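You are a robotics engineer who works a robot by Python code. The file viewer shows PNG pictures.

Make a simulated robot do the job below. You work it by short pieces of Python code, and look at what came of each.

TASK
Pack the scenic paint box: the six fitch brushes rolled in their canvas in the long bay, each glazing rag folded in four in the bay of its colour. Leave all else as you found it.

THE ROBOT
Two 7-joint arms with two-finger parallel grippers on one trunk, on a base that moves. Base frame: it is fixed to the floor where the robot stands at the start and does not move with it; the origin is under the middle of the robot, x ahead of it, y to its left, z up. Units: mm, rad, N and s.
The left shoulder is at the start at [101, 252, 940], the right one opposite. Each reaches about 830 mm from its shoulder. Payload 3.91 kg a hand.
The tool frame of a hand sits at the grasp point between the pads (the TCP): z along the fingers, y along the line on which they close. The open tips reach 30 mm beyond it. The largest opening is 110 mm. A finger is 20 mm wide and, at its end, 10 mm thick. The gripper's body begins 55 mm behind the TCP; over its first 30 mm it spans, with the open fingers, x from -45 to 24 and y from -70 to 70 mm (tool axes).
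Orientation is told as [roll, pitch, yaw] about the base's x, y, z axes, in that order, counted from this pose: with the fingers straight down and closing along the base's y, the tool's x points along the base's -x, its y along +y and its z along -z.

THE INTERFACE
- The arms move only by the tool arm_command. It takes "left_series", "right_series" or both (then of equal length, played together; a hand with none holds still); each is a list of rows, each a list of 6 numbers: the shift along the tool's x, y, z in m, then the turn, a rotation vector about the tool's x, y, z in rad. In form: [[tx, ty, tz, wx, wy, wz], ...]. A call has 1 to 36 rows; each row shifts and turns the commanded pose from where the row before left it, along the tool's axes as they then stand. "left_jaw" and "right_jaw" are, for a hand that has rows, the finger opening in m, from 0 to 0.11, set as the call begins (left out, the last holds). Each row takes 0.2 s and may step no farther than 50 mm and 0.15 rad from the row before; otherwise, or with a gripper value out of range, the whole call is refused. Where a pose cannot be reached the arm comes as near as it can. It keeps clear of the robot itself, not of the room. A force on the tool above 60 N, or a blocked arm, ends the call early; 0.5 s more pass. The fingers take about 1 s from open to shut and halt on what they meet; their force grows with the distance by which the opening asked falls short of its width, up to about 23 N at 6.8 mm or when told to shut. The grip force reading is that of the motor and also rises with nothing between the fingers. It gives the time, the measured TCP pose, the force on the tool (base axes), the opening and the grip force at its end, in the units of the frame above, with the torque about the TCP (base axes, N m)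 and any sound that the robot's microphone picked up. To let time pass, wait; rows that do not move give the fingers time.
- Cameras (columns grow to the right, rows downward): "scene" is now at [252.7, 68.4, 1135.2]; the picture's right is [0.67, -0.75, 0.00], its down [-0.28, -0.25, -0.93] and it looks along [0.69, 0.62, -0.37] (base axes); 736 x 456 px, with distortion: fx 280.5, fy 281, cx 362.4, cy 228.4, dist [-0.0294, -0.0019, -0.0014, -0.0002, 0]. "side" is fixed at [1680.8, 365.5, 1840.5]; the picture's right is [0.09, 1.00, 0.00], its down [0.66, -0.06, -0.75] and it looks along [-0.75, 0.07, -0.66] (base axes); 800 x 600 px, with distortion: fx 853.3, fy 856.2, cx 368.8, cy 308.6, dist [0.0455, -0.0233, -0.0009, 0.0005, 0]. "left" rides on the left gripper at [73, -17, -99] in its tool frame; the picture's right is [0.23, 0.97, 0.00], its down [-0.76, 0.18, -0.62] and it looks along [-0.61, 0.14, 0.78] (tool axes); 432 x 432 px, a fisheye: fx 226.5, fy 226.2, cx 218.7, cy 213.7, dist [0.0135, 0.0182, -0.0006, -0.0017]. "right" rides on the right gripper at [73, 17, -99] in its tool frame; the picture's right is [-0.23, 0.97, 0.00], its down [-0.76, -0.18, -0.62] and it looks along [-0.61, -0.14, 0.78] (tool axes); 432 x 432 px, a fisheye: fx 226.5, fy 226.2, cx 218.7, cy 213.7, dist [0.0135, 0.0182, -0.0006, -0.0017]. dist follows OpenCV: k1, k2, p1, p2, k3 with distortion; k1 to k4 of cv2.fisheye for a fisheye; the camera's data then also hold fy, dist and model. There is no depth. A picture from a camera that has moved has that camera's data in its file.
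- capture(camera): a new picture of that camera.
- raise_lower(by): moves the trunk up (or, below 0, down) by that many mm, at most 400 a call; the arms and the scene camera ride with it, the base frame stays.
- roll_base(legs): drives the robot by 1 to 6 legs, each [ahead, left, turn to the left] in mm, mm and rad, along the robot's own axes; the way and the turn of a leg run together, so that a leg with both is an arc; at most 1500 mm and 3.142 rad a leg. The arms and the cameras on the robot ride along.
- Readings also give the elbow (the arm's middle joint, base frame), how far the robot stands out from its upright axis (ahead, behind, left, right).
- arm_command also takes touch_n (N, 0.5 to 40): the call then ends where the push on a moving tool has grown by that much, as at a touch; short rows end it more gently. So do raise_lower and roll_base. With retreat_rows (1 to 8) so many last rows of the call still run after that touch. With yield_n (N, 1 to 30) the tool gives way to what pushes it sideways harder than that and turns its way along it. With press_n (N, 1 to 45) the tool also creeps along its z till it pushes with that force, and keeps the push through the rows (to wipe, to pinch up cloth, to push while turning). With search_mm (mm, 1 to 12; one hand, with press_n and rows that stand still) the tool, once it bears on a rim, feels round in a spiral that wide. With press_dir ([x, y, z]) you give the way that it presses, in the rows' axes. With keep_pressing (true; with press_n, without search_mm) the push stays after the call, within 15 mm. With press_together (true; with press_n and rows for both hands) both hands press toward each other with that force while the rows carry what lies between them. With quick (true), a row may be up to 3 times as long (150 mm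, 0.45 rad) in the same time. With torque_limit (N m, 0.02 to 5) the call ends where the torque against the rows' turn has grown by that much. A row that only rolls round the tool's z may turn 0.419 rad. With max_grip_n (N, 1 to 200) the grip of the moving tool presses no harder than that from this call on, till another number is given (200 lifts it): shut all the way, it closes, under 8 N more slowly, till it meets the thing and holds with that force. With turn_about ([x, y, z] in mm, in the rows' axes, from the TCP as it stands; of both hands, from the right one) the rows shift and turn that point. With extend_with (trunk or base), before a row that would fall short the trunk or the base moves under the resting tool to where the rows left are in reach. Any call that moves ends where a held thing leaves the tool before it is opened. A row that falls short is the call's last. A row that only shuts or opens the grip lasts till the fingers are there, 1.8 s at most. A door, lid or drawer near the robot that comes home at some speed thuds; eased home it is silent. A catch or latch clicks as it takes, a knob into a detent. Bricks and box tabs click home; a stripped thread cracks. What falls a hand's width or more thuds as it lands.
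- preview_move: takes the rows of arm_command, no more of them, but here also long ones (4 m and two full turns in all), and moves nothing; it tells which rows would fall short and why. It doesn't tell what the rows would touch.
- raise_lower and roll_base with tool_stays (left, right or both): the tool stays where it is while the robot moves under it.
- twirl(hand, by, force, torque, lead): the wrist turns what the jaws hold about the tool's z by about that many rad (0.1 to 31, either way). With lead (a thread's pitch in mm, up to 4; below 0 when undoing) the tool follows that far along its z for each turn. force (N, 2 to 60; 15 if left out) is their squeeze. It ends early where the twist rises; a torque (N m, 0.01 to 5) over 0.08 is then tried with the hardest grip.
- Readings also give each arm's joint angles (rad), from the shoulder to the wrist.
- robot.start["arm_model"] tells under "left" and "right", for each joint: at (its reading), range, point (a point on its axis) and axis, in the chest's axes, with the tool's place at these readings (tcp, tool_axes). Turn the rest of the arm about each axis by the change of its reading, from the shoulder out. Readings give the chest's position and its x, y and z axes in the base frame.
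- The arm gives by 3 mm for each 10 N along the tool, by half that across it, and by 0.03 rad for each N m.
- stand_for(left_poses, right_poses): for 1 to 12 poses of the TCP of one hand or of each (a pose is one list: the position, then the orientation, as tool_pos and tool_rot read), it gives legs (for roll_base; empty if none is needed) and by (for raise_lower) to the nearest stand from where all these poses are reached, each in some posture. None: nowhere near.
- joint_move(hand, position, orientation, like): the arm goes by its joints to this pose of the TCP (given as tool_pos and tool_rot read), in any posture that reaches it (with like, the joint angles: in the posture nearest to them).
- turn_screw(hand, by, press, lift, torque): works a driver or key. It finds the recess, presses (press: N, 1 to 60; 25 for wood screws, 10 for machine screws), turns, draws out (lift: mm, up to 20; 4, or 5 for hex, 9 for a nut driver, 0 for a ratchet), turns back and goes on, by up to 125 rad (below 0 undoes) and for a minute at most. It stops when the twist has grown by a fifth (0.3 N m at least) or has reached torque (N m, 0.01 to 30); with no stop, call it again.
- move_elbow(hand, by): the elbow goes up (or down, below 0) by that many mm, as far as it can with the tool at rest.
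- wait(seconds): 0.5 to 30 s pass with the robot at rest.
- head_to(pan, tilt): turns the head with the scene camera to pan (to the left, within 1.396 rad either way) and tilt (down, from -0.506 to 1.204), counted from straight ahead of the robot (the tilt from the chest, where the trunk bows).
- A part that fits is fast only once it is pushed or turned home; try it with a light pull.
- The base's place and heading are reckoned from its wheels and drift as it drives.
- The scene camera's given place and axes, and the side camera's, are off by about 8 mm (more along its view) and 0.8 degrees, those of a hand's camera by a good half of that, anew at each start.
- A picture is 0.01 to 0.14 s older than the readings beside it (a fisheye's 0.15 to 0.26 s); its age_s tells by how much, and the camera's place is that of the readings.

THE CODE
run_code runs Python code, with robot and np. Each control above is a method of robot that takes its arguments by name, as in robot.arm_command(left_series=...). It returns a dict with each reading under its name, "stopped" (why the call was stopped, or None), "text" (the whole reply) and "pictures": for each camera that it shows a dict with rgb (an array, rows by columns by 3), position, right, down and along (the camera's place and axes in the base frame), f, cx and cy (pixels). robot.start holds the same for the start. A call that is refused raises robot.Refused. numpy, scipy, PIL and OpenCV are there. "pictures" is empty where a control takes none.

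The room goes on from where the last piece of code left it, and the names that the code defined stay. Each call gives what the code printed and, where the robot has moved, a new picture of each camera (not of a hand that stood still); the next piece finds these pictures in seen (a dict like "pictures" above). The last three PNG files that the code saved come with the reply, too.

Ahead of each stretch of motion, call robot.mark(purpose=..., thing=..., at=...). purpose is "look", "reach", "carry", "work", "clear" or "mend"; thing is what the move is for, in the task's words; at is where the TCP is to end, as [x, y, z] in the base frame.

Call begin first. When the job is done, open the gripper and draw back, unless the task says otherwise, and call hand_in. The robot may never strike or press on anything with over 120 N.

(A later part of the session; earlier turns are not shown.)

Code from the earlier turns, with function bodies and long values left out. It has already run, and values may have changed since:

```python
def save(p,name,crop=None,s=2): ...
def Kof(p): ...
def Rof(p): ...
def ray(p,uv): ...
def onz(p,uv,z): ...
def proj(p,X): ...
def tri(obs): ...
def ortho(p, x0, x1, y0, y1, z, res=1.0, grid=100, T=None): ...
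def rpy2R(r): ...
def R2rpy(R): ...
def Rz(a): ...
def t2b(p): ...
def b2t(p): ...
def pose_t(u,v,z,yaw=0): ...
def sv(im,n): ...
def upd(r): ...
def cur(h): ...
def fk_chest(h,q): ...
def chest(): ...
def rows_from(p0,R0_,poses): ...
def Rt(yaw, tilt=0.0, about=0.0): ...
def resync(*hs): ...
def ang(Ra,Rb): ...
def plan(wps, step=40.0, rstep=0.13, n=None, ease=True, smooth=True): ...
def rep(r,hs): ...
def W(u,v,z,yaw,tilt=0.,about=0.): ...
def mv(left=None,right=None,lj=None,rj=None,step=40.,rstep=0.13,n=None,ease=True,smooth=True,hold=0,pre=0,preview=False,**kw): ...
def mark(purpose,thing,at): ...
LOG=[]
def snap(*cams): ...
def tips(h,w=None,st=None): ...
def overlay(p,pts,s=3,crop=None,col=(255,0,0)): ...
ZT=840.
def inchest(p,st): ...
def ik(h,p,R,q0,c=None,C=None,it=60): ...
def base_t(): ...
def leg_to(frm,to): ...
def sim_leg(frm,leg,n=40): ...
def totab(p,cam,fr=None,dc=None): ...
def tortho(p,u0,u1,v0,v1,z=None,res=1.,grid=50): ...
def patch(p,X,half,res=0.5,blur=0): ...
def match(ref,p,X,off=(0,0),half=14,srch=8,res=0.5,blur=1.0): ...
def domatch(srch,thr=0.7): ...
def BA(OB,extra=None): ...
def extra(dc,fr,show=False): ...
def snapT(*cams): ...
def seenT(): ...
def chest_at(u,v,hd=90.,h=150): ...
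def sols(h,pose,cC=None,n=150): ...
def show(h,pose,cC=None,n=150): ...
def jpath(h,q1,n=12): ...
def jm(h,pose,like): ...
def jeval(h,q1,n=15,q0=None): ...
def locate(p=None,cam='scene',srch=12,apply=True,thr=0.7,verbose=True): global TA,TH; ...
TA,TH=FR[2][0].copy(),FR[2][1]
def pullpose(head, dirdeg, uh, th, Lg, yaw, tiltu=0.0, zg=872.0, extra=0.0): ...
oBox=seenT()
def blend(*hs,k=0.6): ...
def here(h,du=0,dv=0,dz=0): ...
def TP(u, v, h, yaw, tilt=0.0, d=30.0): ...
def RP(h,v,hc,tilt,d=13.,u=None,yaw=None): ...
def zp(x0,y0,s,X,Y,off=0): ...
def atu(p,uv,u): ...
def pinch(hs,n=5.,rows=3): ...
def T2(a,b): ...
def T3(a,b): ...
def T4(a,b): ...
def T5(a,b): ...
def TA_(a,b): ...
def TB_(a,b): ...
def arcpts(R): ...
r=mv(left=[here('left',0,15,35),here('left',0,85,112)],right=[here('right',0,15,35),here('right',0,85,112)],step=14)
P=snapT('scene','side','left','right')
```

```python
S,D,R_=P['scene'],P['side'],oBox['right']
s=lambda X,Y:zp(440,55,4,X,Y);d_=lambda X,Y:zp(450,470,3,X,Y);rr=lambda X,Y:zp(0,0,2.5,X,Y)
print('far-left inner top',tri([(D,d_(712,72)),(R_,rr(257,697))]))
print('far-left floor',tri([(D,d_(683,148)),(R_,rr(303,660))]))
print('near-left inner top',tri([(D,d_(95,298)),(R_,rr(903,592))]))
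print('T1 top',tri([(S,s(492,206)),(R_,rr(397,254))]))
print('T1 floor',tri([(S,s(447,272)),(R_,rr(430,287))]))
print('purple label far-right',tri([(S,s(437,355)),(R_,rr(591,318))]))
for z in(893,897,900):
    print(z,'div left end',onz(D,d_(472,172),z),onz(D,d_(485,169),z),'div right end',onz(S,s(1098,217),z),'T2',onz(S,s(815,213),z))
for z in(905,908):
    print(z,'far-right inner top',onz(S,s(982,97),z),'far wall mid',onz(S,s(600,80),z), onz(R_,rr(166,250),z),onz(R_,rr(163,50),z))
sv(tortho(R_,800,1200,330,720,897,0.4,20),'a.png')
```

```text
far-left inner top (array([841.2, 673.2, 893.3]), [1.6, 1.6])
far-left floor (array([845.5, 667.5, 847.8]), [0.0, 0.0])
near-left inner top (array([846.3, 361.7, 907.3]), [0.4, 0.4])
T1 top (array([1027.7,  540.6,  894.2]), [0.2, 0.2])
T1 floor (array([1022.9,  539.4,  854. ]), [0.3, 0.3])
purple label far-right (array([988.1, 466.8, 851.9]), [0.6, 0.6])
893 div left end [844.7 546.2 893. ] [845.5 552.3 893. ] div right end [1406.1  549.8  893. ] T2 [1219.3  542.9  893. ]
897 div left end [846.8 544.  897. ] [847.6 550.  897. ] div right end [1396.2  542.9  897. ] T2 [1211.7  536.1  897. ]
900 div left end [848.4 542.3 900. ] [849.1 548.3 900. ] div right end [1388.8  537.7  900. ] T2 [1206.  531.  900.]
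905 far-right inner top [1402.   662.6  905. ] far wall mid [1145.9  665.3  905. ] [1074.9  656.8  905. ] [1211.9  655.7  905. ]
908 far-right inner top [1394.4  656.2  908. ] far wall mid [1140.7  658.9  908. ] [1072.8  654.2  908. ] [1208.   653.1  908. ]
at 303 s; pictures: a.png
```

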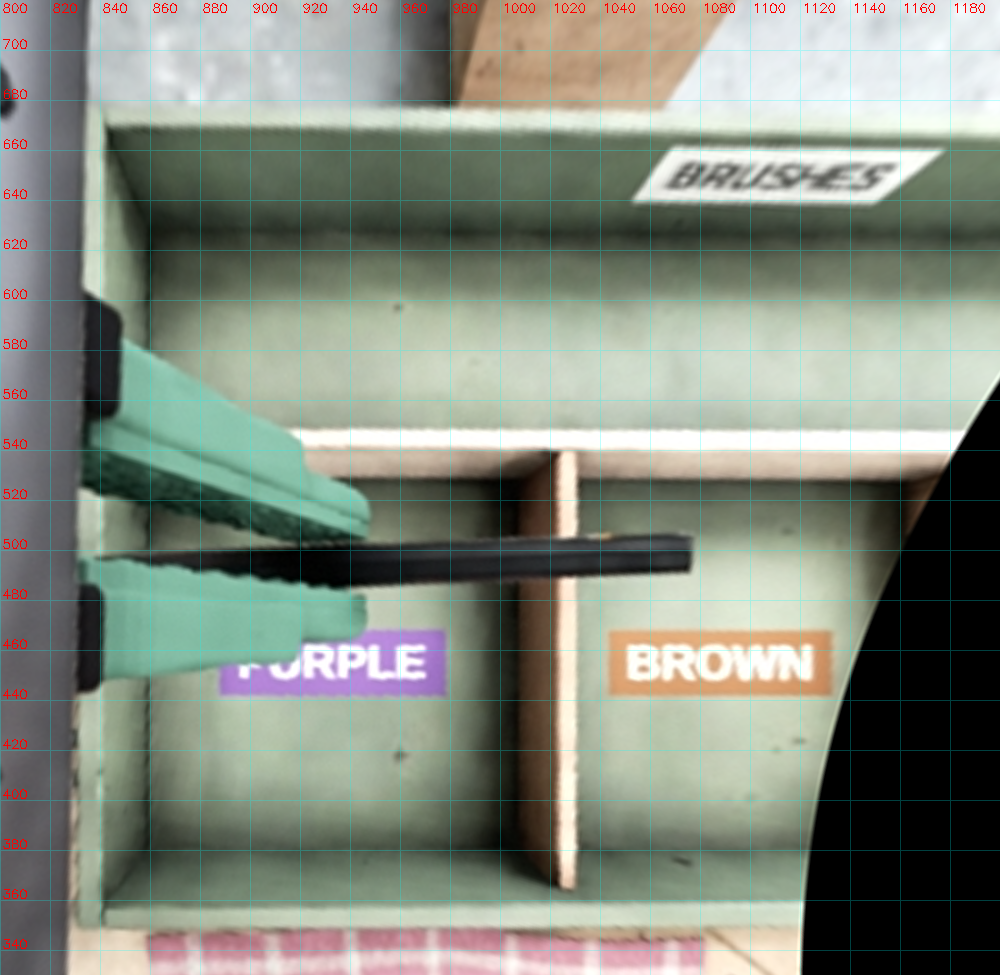

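```python
USECANVAS=False
mark('carry','the roll of brushes to the long bay',[1206,385,1060])
r=mv(left=[here('left',0,10,62)],right=[here('right',0,10,62)],step=14)
leg=leg_to(base_t(),[1116,-105,np.pi/2]);print(base_t(),leg)
r=upd(robot.roll_base(legs=[leg]));resync();rep(r,['left','right'])
locate()
P=snapT('scene','side','left','right')
```

```text
t=304.7 stopped=None
 left T[ 491.7  262.  1056.8] err [-0.3  1.5 -1.2] 0.003 F[-1.6  0.1 -0.5] w=62.7 g=6.2 q=[ 2.52  0.41 -1.64  1.62  1.96 -1.66 -0.35] elb=[ 215.3  128.  1210.1]
 right T[ 662.   262.3 1058. ] err [-0.   0.8  1. ] 0.004 F[ 2.2  0.3 -0.8] w=51.4 g=7.4 q=[ 2.53  0.43 -1.65  1.63  1.96 -1.64 -0.38] elb=[ 937.6  123.3 1211.9]
  > left joints allow a turn about the tool's z of: [2.618, -3.491]
  > right joints allow a turn about the tool's z of: [3.665, -2.618]
[ 572.5 -234.2    1.6] [130.07335189117398, -543.2519461096532, 0.0032615707139480588]
t=324.5 stopped=None
 left T[1042.   383.1 1057.7] err [0. 0. 0.] 0.000 F[-0.7  0.1  0. ] w=62.9 g=6.5 q=[ 2.52  0.42 -1.64  1.62  1.95 -1.66 -0.35] elb=[ 763.1  252.8 1210.4]
 right T[1212.7  383.  1057.6] err [0. 0. 0.] 0.000 F[ 1.1 -0.  -0.4] w=51.2 g=6.5 q=[ 2.53  0.43 -1.65  1.63  1.96 -1.64 -0.38] elb=[1488.9  241.3 1214. ]
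locate scene n 10 of 10 shift [-1.7 -6.6] at [803.  417.6] turn 0.19 rms 1.00
 base [1120.6 -109.1   89. ]
at 325 s; pictures: scene, right, left, side
```

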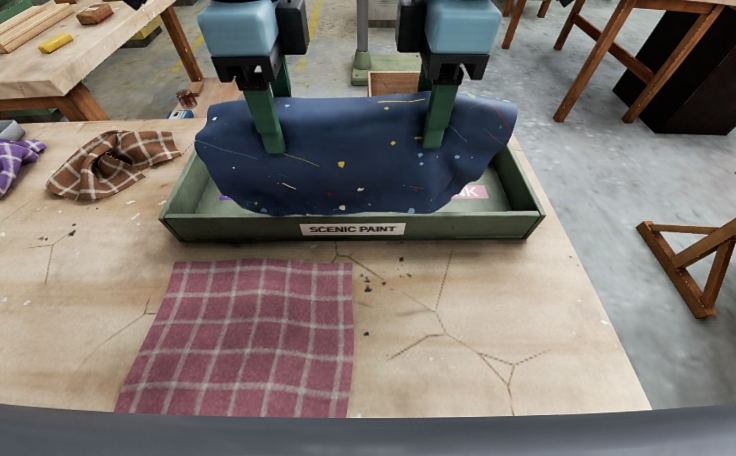

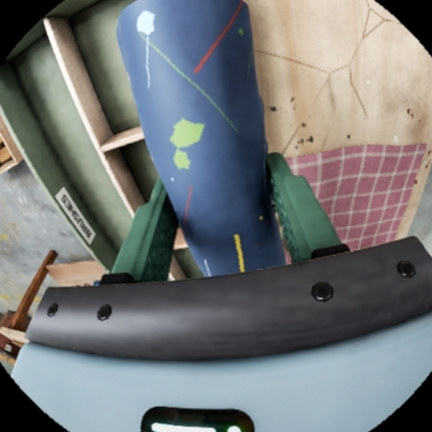

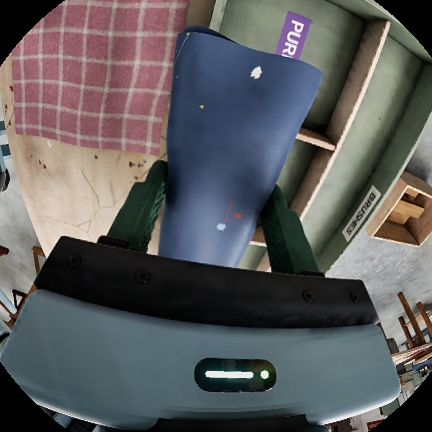

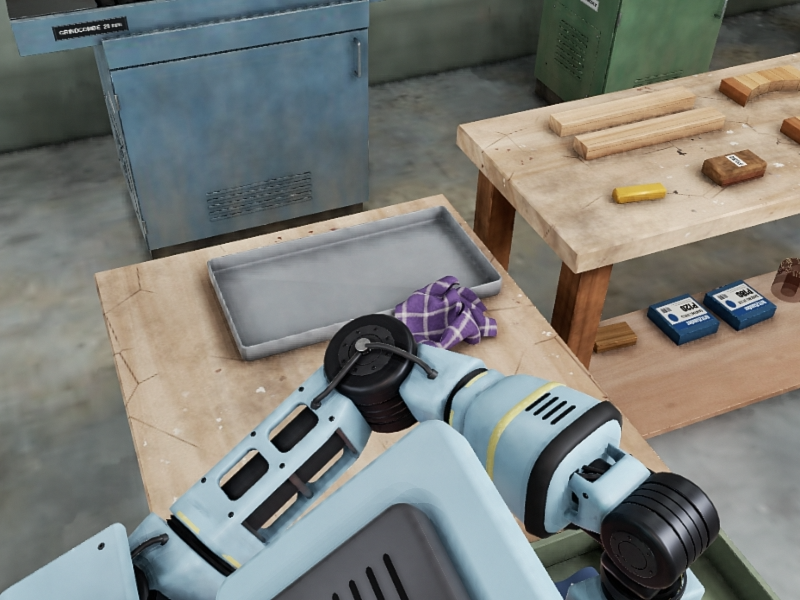

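```python
for h in('left','right'):
    p,R=cur(h);print(h,b2t(p),np.round(Rz(-TH)@R,3).tolist())
sv(np.vstack([np.hstack([tortho(P['left'],820,1130,500,700,z,0.5,20),tortho(P['right'],1120,1430,500,700,z,0.5,20)]) for z in(895,906)]),'a.png')
sv(tortho(P['scene'],780,1460,280,560,906,0.6,20),'b.png')
```

```text
left [1043.6  388.8 1057.7] [[-1.0, 0.01, -0.005], [0.01, 1.0, -0.003], [0.005, -0.003, -1.0]]
right [1214.3  388.2 1057.6] [[1.0, -0.01, -0.002], [-0.01, -1.0, 0.004], [-0.002, -0.004, -1.0]]
at 325 s; pictures: a.png, b.png
```

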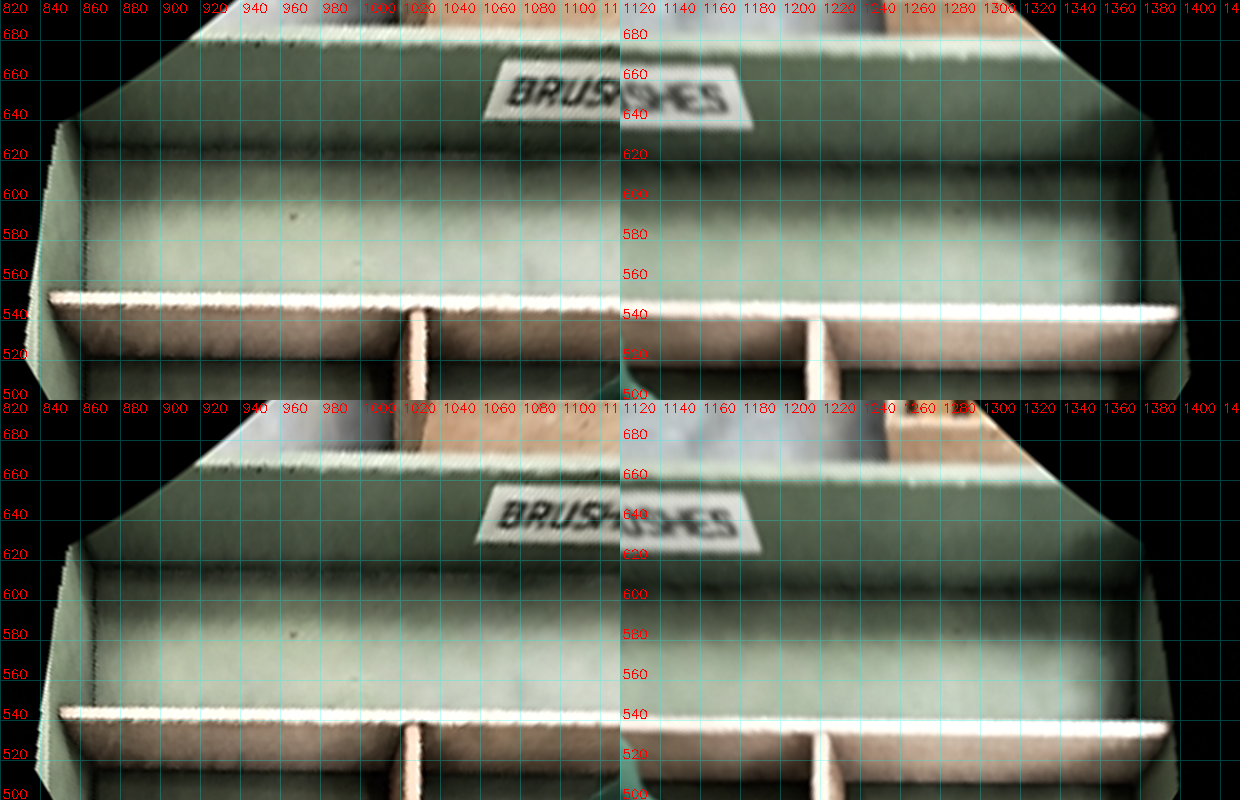

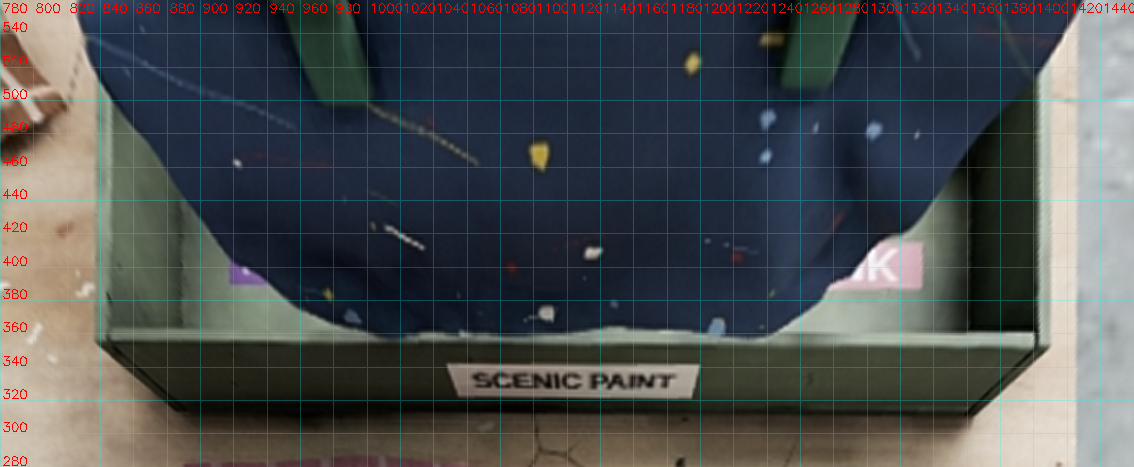

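```python
def logT(i):
    st,o,fr=LOG[i];return {c:totab(o[c],c,fr) for c in o}
Q=logT(-2)
pts=[[u,v,z] for u in(430,500,580,660,730) for v,z in[(220,965),(220,865)]]
sv(overlay(Q['side'],pts,4,(230,330,420,560)),'a.png')
print(Q['scene']['position'],P['scene']['position'])
for px in[(290,350),(460,343),(700,342)]:
    print([onz(Q['scene'],zp(190,130,3,*px),z) for z in(860,870,880)])
```

```text
[ 586.2  -24.5 1226.1] [1134.6  101.1 1226.7]
[array([469.8, 206.2, 860. ]), array([473. , 199.9, 870. ]), array([476.1, 193.6, 880. ])]
[array([557.1, 210. , 860. ]), array([557.9, 203.6, 870. ]), array([558.7, 197.2, 880. ])]
[array([681.1, 209.8, 860. ]), array([678.5, 203.4, 870. ]), array([675.9, 197. , 880. ])]
at 325 s; pictures: a.png
```

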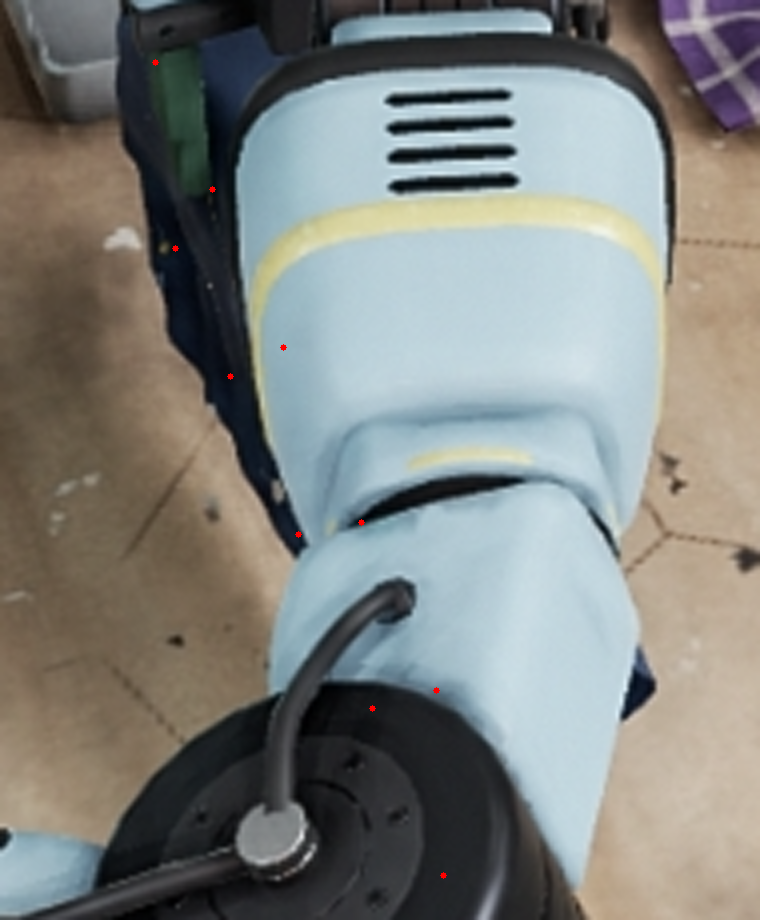

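```python
print(tri([(Q['scene'],zp(190,130,3,462,325)),(Q['side'],zp(230,330,4,277,490))]))
print(tri([(Q['scene'],zp(190,130,3,229,318)),(Q['side'],zp(230,330,4,164,246))]))
```

```text
(array([557.7, 219. , 864.2]), [0.6, 0.6])
(array([442.5, 212.6, 881. ]), [0.7, 0.7])
at 325 s; pictures: none, as the robot has not moved
```

```python
def FP(v,z,t): return (TP(1038,v+1,z-ZT,-90.6,t),TP(1208.5,v-1,z-ZT,89.4,t))
for B in[(703,1048,38),(703,1048,42),(700,1050,46),(690,1045,38)]:
    w=[FP(520,1040,18),FP(*B)]
    print(B);mv(left=[a for a,b in w],right=[b for a,b in w],step=35,preview=True)
```

```text
(703, 1048, 38)
10 rows: every row is in reach
(703, 1048, 42)
10 rows: every row is in reach
(700, 1050, 46)
10 rows: every row is in reach
(690, 1045, 38)
10 rows: every row is in reach
at 326 s; pictures: scene, side
```

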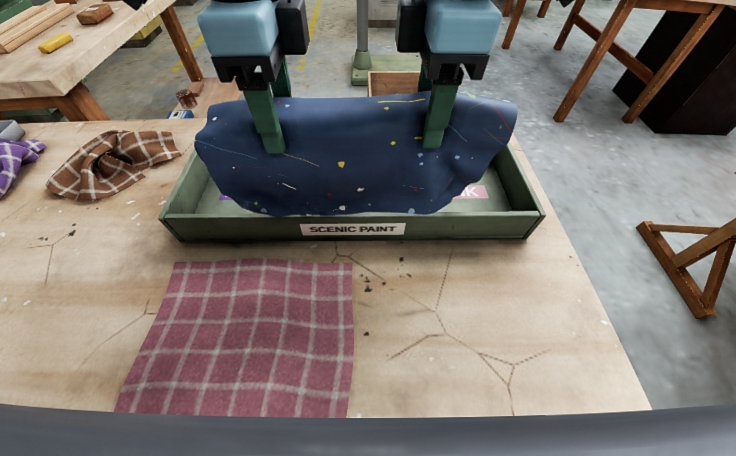

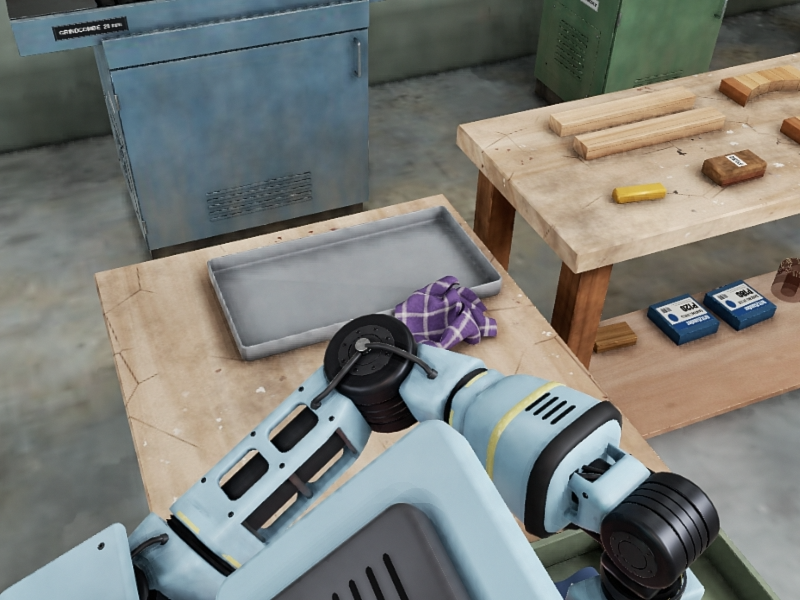

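```python
for tl_ in[(34,22,12,6,4),(32,20,10,3,0),(35,25,15,10,8)]:
    w=[FP(520,1040,18),FP(702,1046,38),FP(692,1005,tl_[0]),FP(655,960,tl_[1]),FP(622,915,tl_[2]),FP(612,885,tl_[3]),FP(612,863,tl_[4])]
    print(tl_);mv(left=[a for a,b in w],right=[b for a,b in w],step=35,preview=True)
```

```text
(34, 22, 12, 6, 4)
16 rows: left hand would fall short: row 15, 16 (row 15: the arm is stretched; short by 8.0 mm and 0.035 rad; the last pose is in reach with the trunk moved by -100.0 mm; with extend_with the robot looks for a place from which the rows are in reach)
right hand would fall short: row 15, 16 (row 15: the arm is stretched; short by 22.0 mm and 0.07 rad; no clear posture reaches the last pose from here; it does with the base 100.0 mm ahead and 0.0 to the left; it does with the tool turned by [0.506, 0.157, 0.0] rad about the base axes; with extend_with the robot looks for a place from which the rows are in reach)
(32, 20, 10, 3, 0)
16 rows: left hand would fall short: row 15, 16 (row 15: the arm is stretched; short by 31.0 mm and 0.122 rad; no clear posture reaches the last pose from here; it does with the base 100.0 mm ahead and 0.0 to the left; it does with the tool turned by [0.506, 0.157, 0.0] rad about the base axes; with extend_with the robot looks for a place from which the rows are in reach)
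right hand would fall short: row 10, 14, 15, 16 (row 10: the arm is stretched; short by 7.0 mm and 0.017 rad; no clear posture reaches the last pose from here; it does with the base 100.0 mm ahead and 0.0 to the left; it does with the tool turned by [0.506, 0.157, 0.0] rad about the base axes; with extend_with the robot looks for a place from which the rows are in reach)
(35, 25, 15, 10, 8)
16 rows: every row is in reach
at 326 s; pictures: scene, side
```

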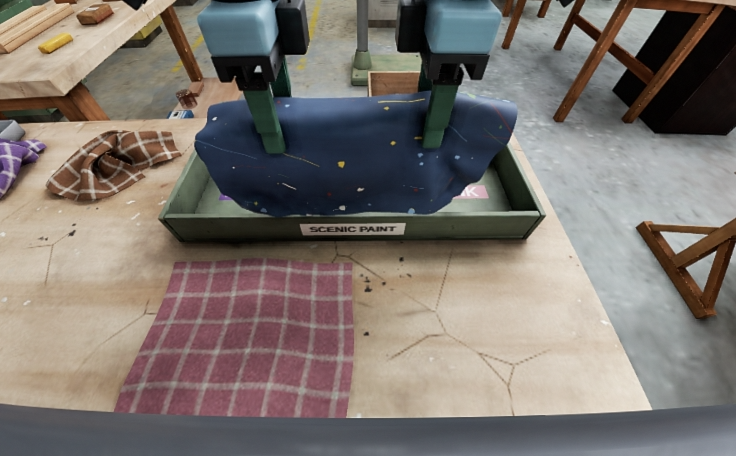

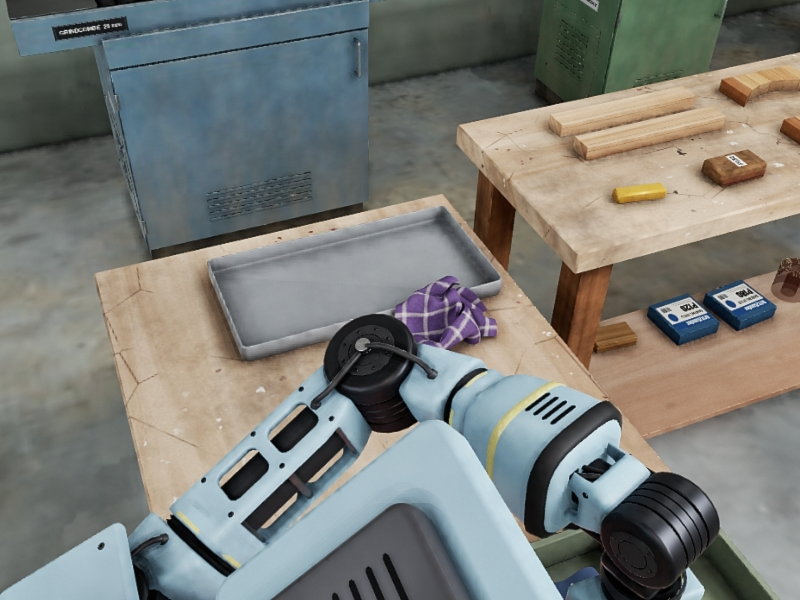

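```python
mark('carry','the roll of brushes to the long bay',[1208,606,892])
w=[FP(520,1040,18),FP(660,1048,34),FP(703,1044,39),FP(702,1022,38)]
r=mv(left=[a for a,b in w],right=[b for a,b in w],step=22)
P=snapT('scene','side','left','right')
sv(overlay(P['scene'],None,4,(210,40,510,190)),'a.png')
```

```text
t=329.8 stopped=None
 left T[1036.   682.8 1045. ] err [-2.  -1.7 -0.6] 0.008 F[ 1.2  1.4 -0.2] w=61.1 g=6.5 q=[ 2.33  0.02 -1.75  0.57  1.47 -1.1  -0.94] elb=[ 897.2  295.2 1159.4]
 right T[1208.7  683.3 1045.3] err [ 0.2  0.8 -0.3] 0.003 F[ 0.  -0.9 -1.1] w=49.7 g=6.3 q=[ 2.31 -0.06 -1.71  0.46  1.46 -1.11 -1.  ] elb=[1326.   285.  1153.4]
  > left joints allow a turn about the tool's z of: [1.92, -3.84]
  > right joints allow a turn about the tool's z of: [4.014, -1.92]
at 330 s; pictures: scene, right, left, side, a.png
```

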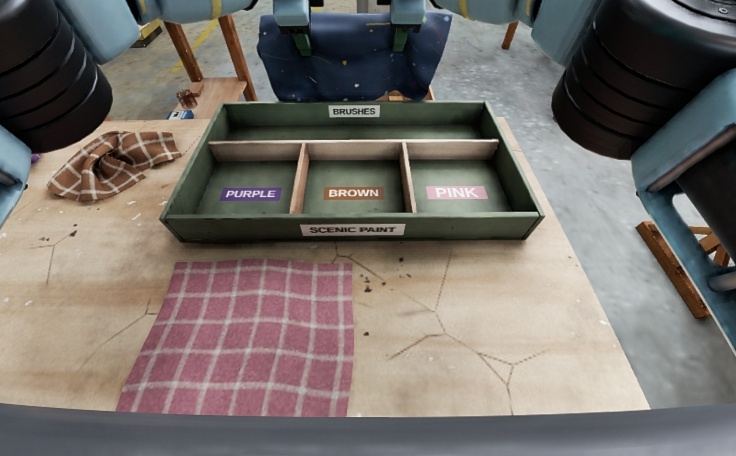

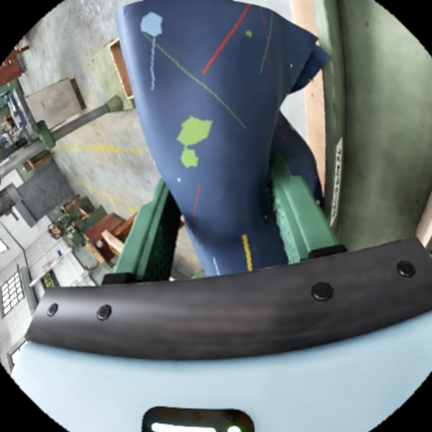

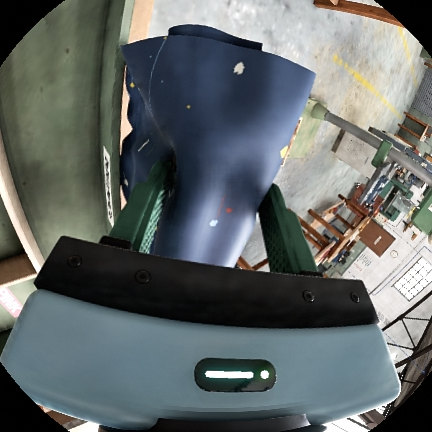

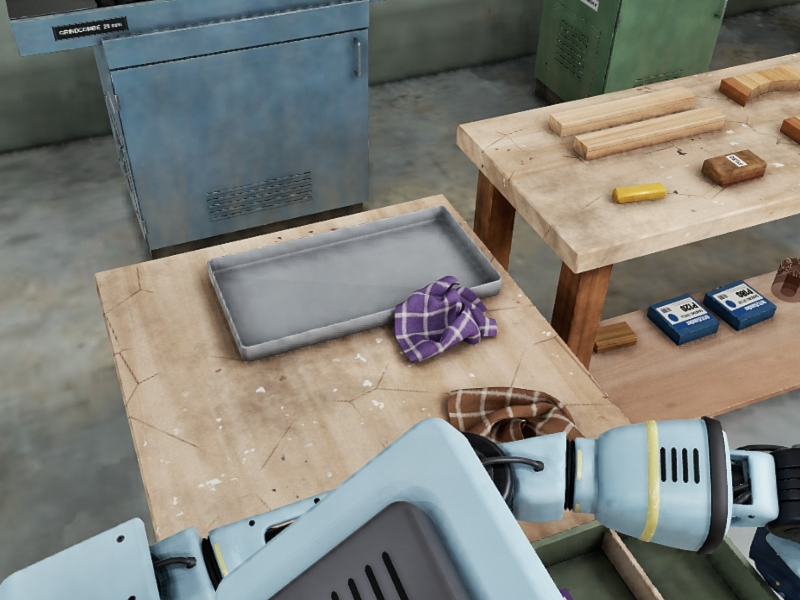

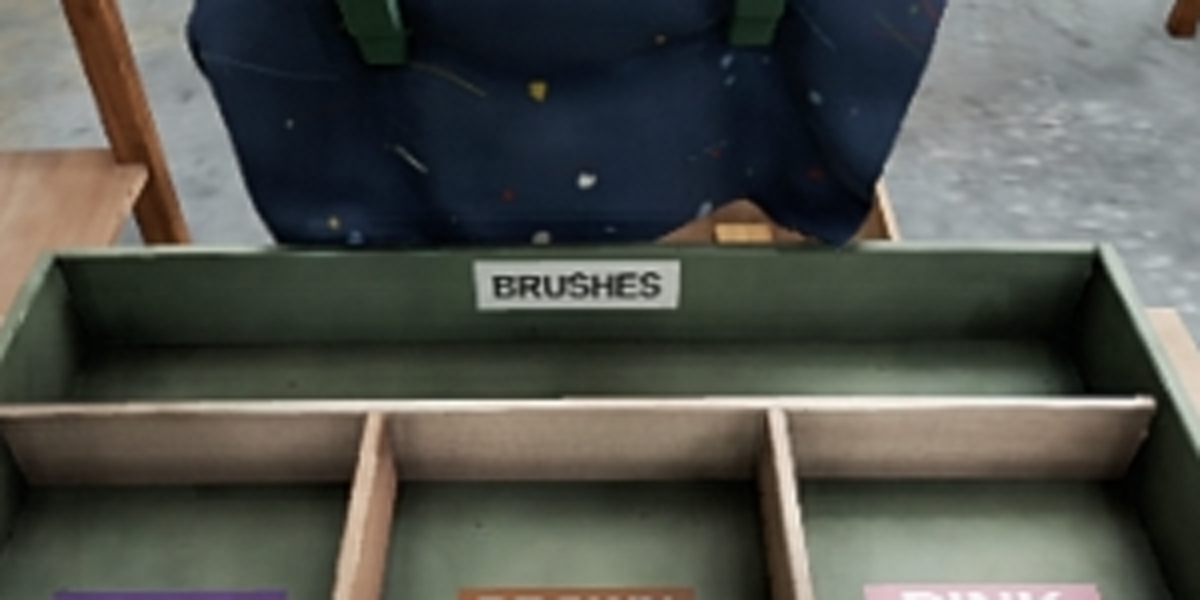

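```python
w=[FP(695,992,35),FP(660,955,26),FP(624,920,16),FP(613,892,12)]
r=mv(left=[a for a,b in w],right=[b for a,b in w],step=14)
P=snapT('scene','side','left','right')
sv(overlay(P['scene'],None,4,(210,50,510,190)),'a.png')
```

```text
t=333.3 stopped=None
 left T[1037.1  607.7  920.7] err [-0.9 -0.1 -0.6] 0.007 F[-2.4  0.6  0. ] w=60.4 g=6.3 q=[ 2.2   0.07 -1.73  0.69  1.62 -1.37 -0.94] elb=[ 880.3  302.4 1109.5]
 right T[1208.4  604.5  920.8] err [-0.1 -1.3 -0.5] 0.003 F[ 2.2 -0.1 -1.1] w=49.6 g=6.0 q=[ 2.19  0.01 -1.71  0.62  1.61 -1.38 -0.96] elb=[1352.7  293.4 1105.4]
  > left joints allow a turn about the tool's z of: [1.92, -3.84]
  > right joints allow a turn about the tool's z of: [3.84, -1.92]
at 333 s; pictures: scene, right, left, side, a.png
```

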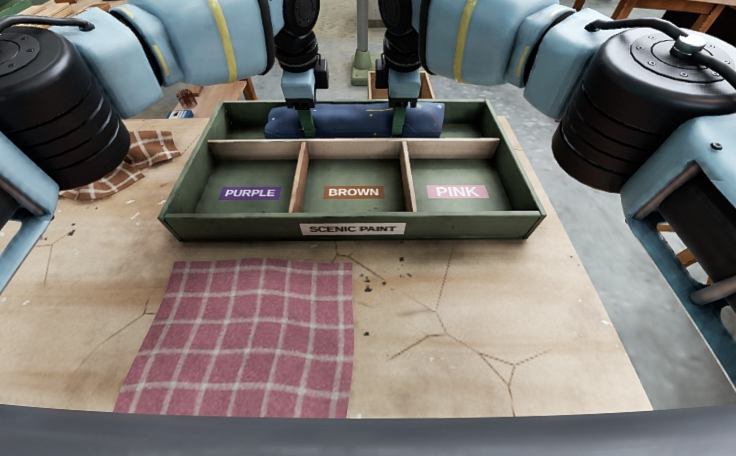

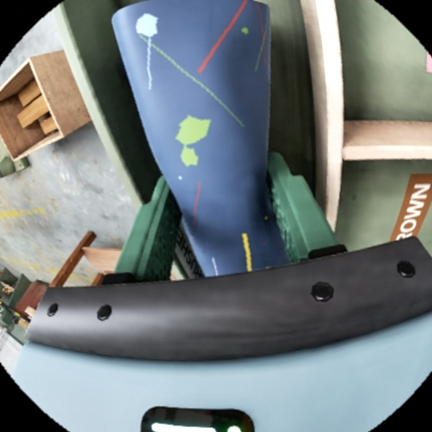

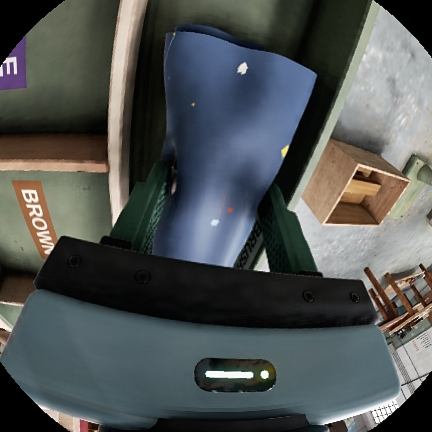

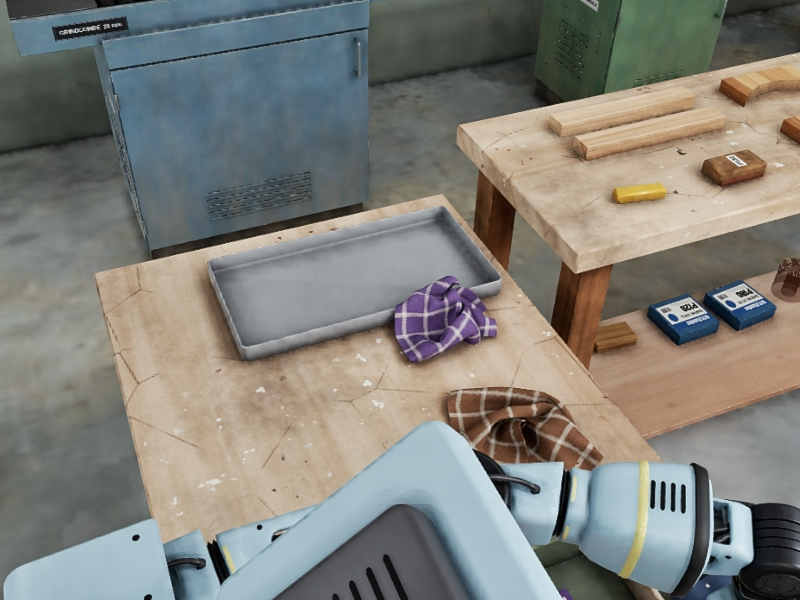

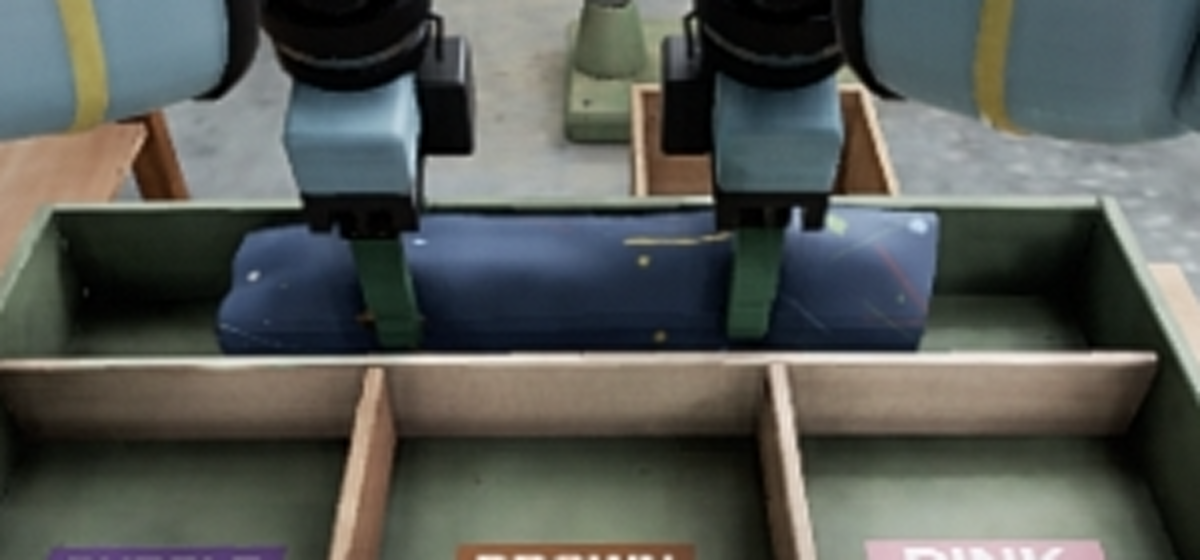

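```python
def gam(im,g=0.6): return (255*(im/255.)**g).astype(np.uint8)
sv(gam(overlay(P['left'],None,4,(90,0,370,280))),'a.png')
sv(gam(overlay(P['right'],None,4,(70,0,350,280))),'b.png')
sv(gam(overlay(P['side'],None,6,(620,520,800,600))),'c.png')
```

```text
at 333 s; pictures: a.png, b.png, c.png
```

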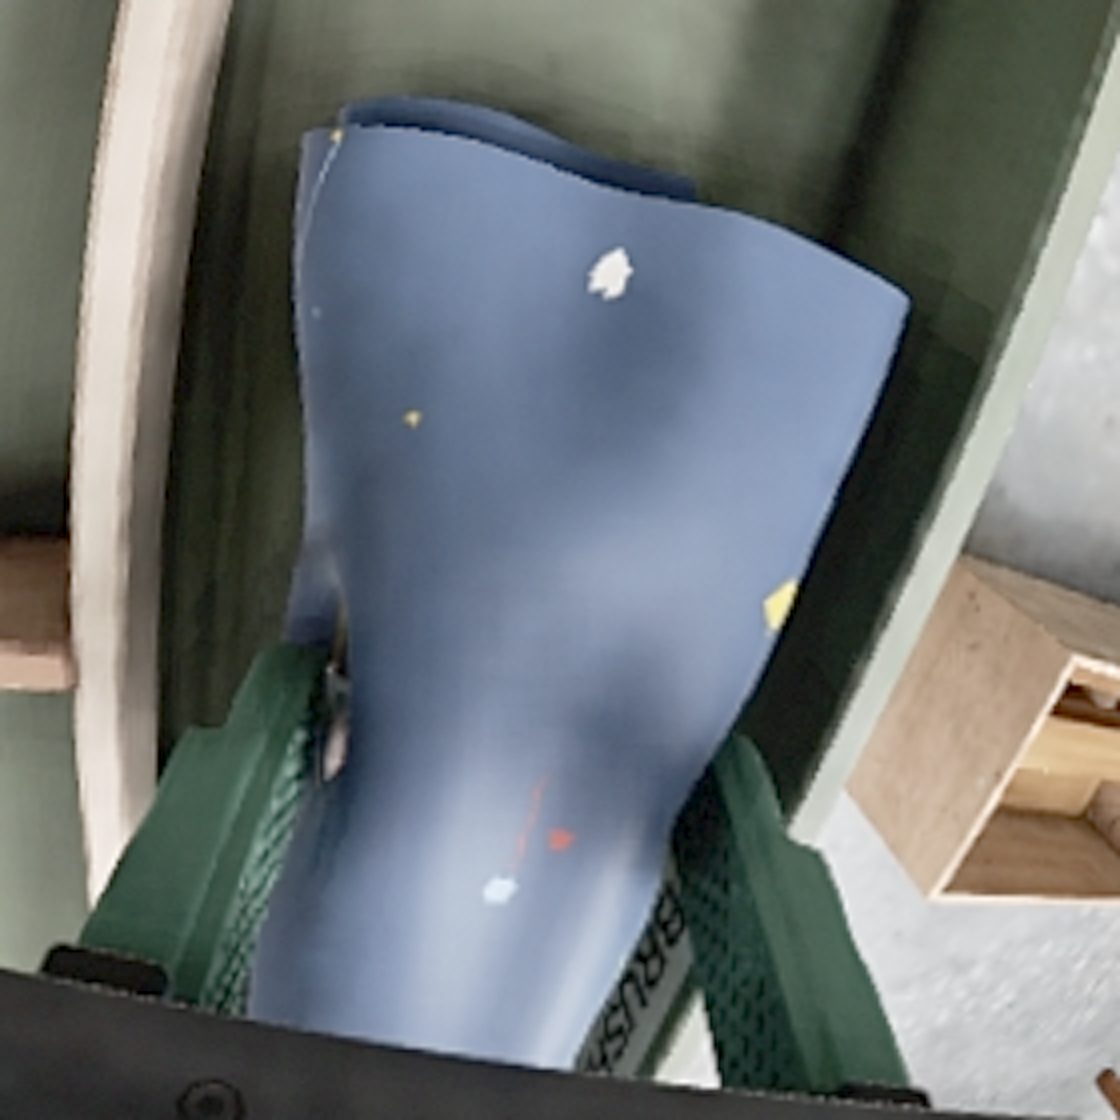

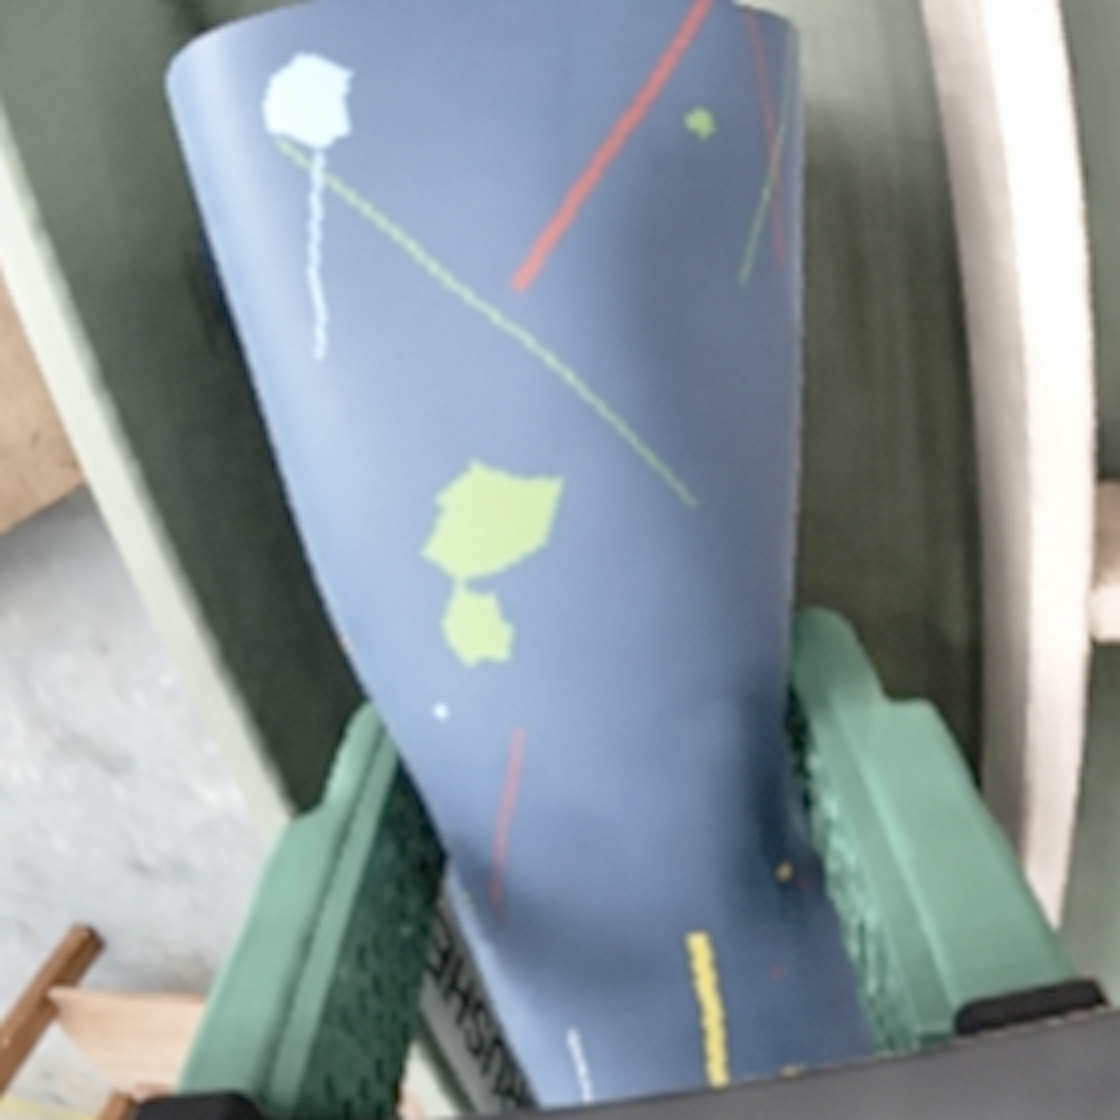

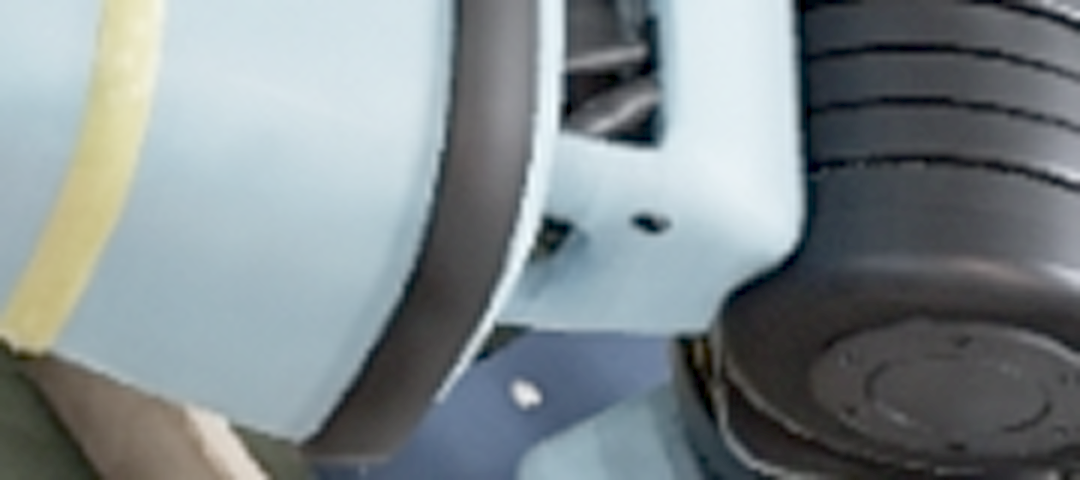

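```python
w=[FP(612,878,11),FP(612,862,11)]
r=mv(left=[a for a,b in w],right=[b for a,b in w],step=6,touch_n=5)
P=snapT('scene','side','left','right')
sv(np.hstack([gam(overlay(P['left'],None,2,(90,0,370,280))),gam(overlay(P['right'],None,2,(70,0,350,280)))]),'a.png')
```

```text
t=335.5 stopped=stopped in row 6 (left hand): the force on the tool changed by as much as was asked; the commanded pose now lies on the row's line, as far along as the tool got
 left T[1037.2  606.9  894. ] err [-0.8 -0.4  2.6] 0.005 F[-0.7 -0.4  0.8] w=60.4 g=6.3 q=[ 2.15  0.05 -1.73  0.65  1.6  -1.36 -0.95] elb=[ 886.8  299.8 1093. ]
 right T[1207.5  603.8  894.2] err [-1.  -1.5  2.8] 0.005 F[0.1 0.6 0.4] w=49.6 g=6.8 q=[ 2.14  0.01 -1.71  0.6   1.59 -1.36 -0.97] elb=[1347.9  291.  1090. ]
  > left joints allow a turn about the tool's z of: [1.92, -3.84]
  > right joints allow a turn about the tool's z of: [4.014, -1.92]
  > stopped in row 6 (left hand): the force on the tool changed by as much as was asked; the commanded pose now lies on the row's line, as far along as the tool got
  resync left
  resync right
at 335 s; pictures: scene, right, left, side, a.png
```

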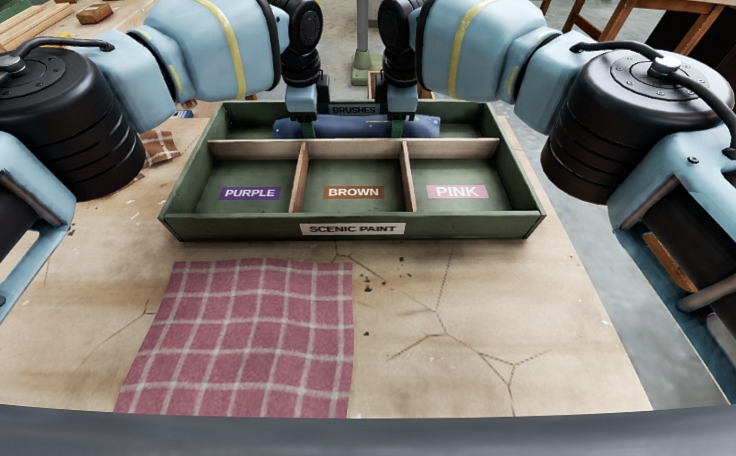

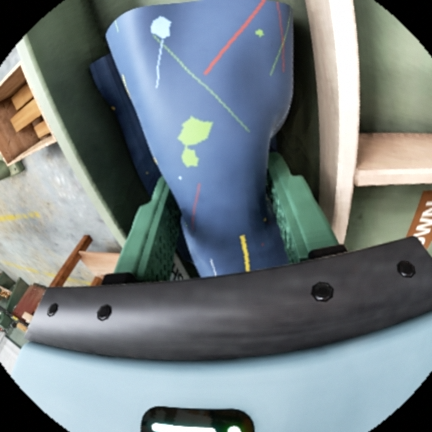

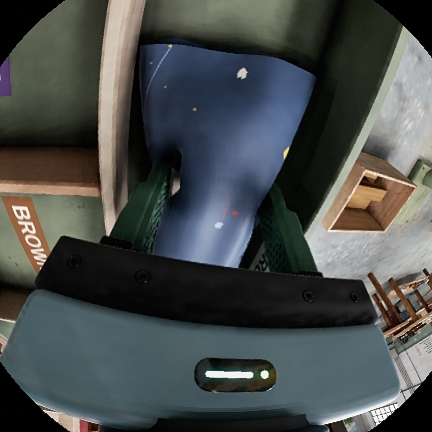

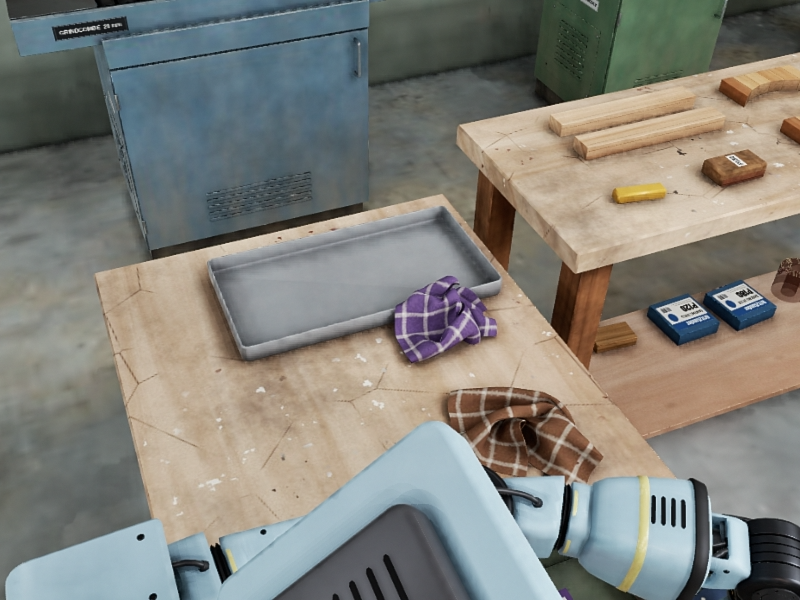

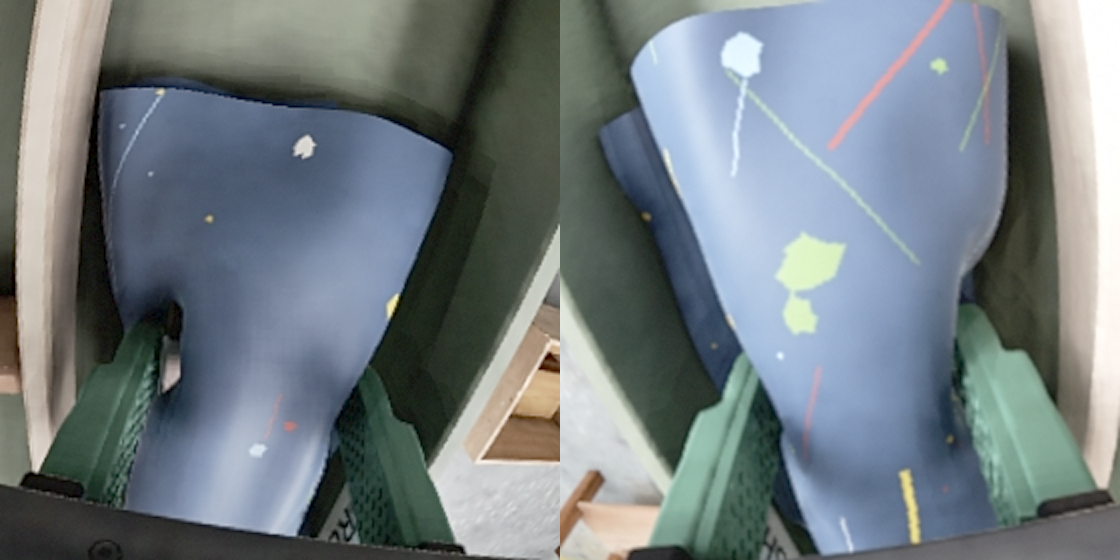

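```python
mark('clear','the roll of brushes',[1208,590,975])
r=mv(left=[],right=[],hold=2,lj=70,rj=62,max_grip_n=200)
w=[FP(607,890,11),FP(596,950,11)]
r=mv(left=[a for a,b in w],right=[b for a,b in w],step=16)
P=snapT('scene','side','left','right')
sv(np.hstack([gam(overlay(P['left'],None,2.5,(70,0,350,280))),gam(overlay(P['right'],None,2.5,(70,0,350,280)))]),'a.png')
sv(gam(overlay(P['scene'],None,5,(240,90,470,160))),'b.png')
```

```text
t=336.2 stopped=None
 left T[1036.6  606.2  895.1] err [-0.6 -0.7  1.1] 0.010 F[0.2 0.  0.2] w=69.5 g=0.1 q=[ 2.15  0.05 -1.72  0.65  1.61 -1.35 -0.96] elb=[ 886.7  302.4 1092.1]
 right T[1206.7  604.4  894.8] err [-0.7  0.6  0.6] 0.001 F[-0.   0.5 -0.1] w=62.4 g=0.1 q=[ 2.14  0.   -1.71  0.59  1.59 -1.36 -0.97] elb=[1347.6  291.7 1093. ]
  > left joints allow a turn about the tool's z of: [1.92, -3.84]
  > right joints allow a turn about the tool's z of: [4.014, -1.92]
t=338.1 stopped=None
 left T[1036.   591.3  980. ] err [-2.   0.1  0.6] 0.010 F[ 0.7 -0.1 -0.9] w=69.5 g=0.0 q=[ 2.27  0.1  -1.65  0.76  1.61 -1.49 -0.92] elb=[ 869.8  296.  1137.5]
 right T[1208.   589.7  981.9] err [-0.5  0.4  2.5] 0.005 F[ 0.  -0.6 -0.7] w=62.4 g=0.0 q=[ 2.27  0.04 -1.63  0.68  1.6  -1.51 -0.94] elb=[1363.7  287.8 1137. ]
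  > left joints allow a turn about the tool's z of: [2.094, -3.84]
  > right joints allow a turn about the tool's z of: [3.84, -1.92]
at 338 s; pictures: scene, right, left, side, a.png, b.png
```

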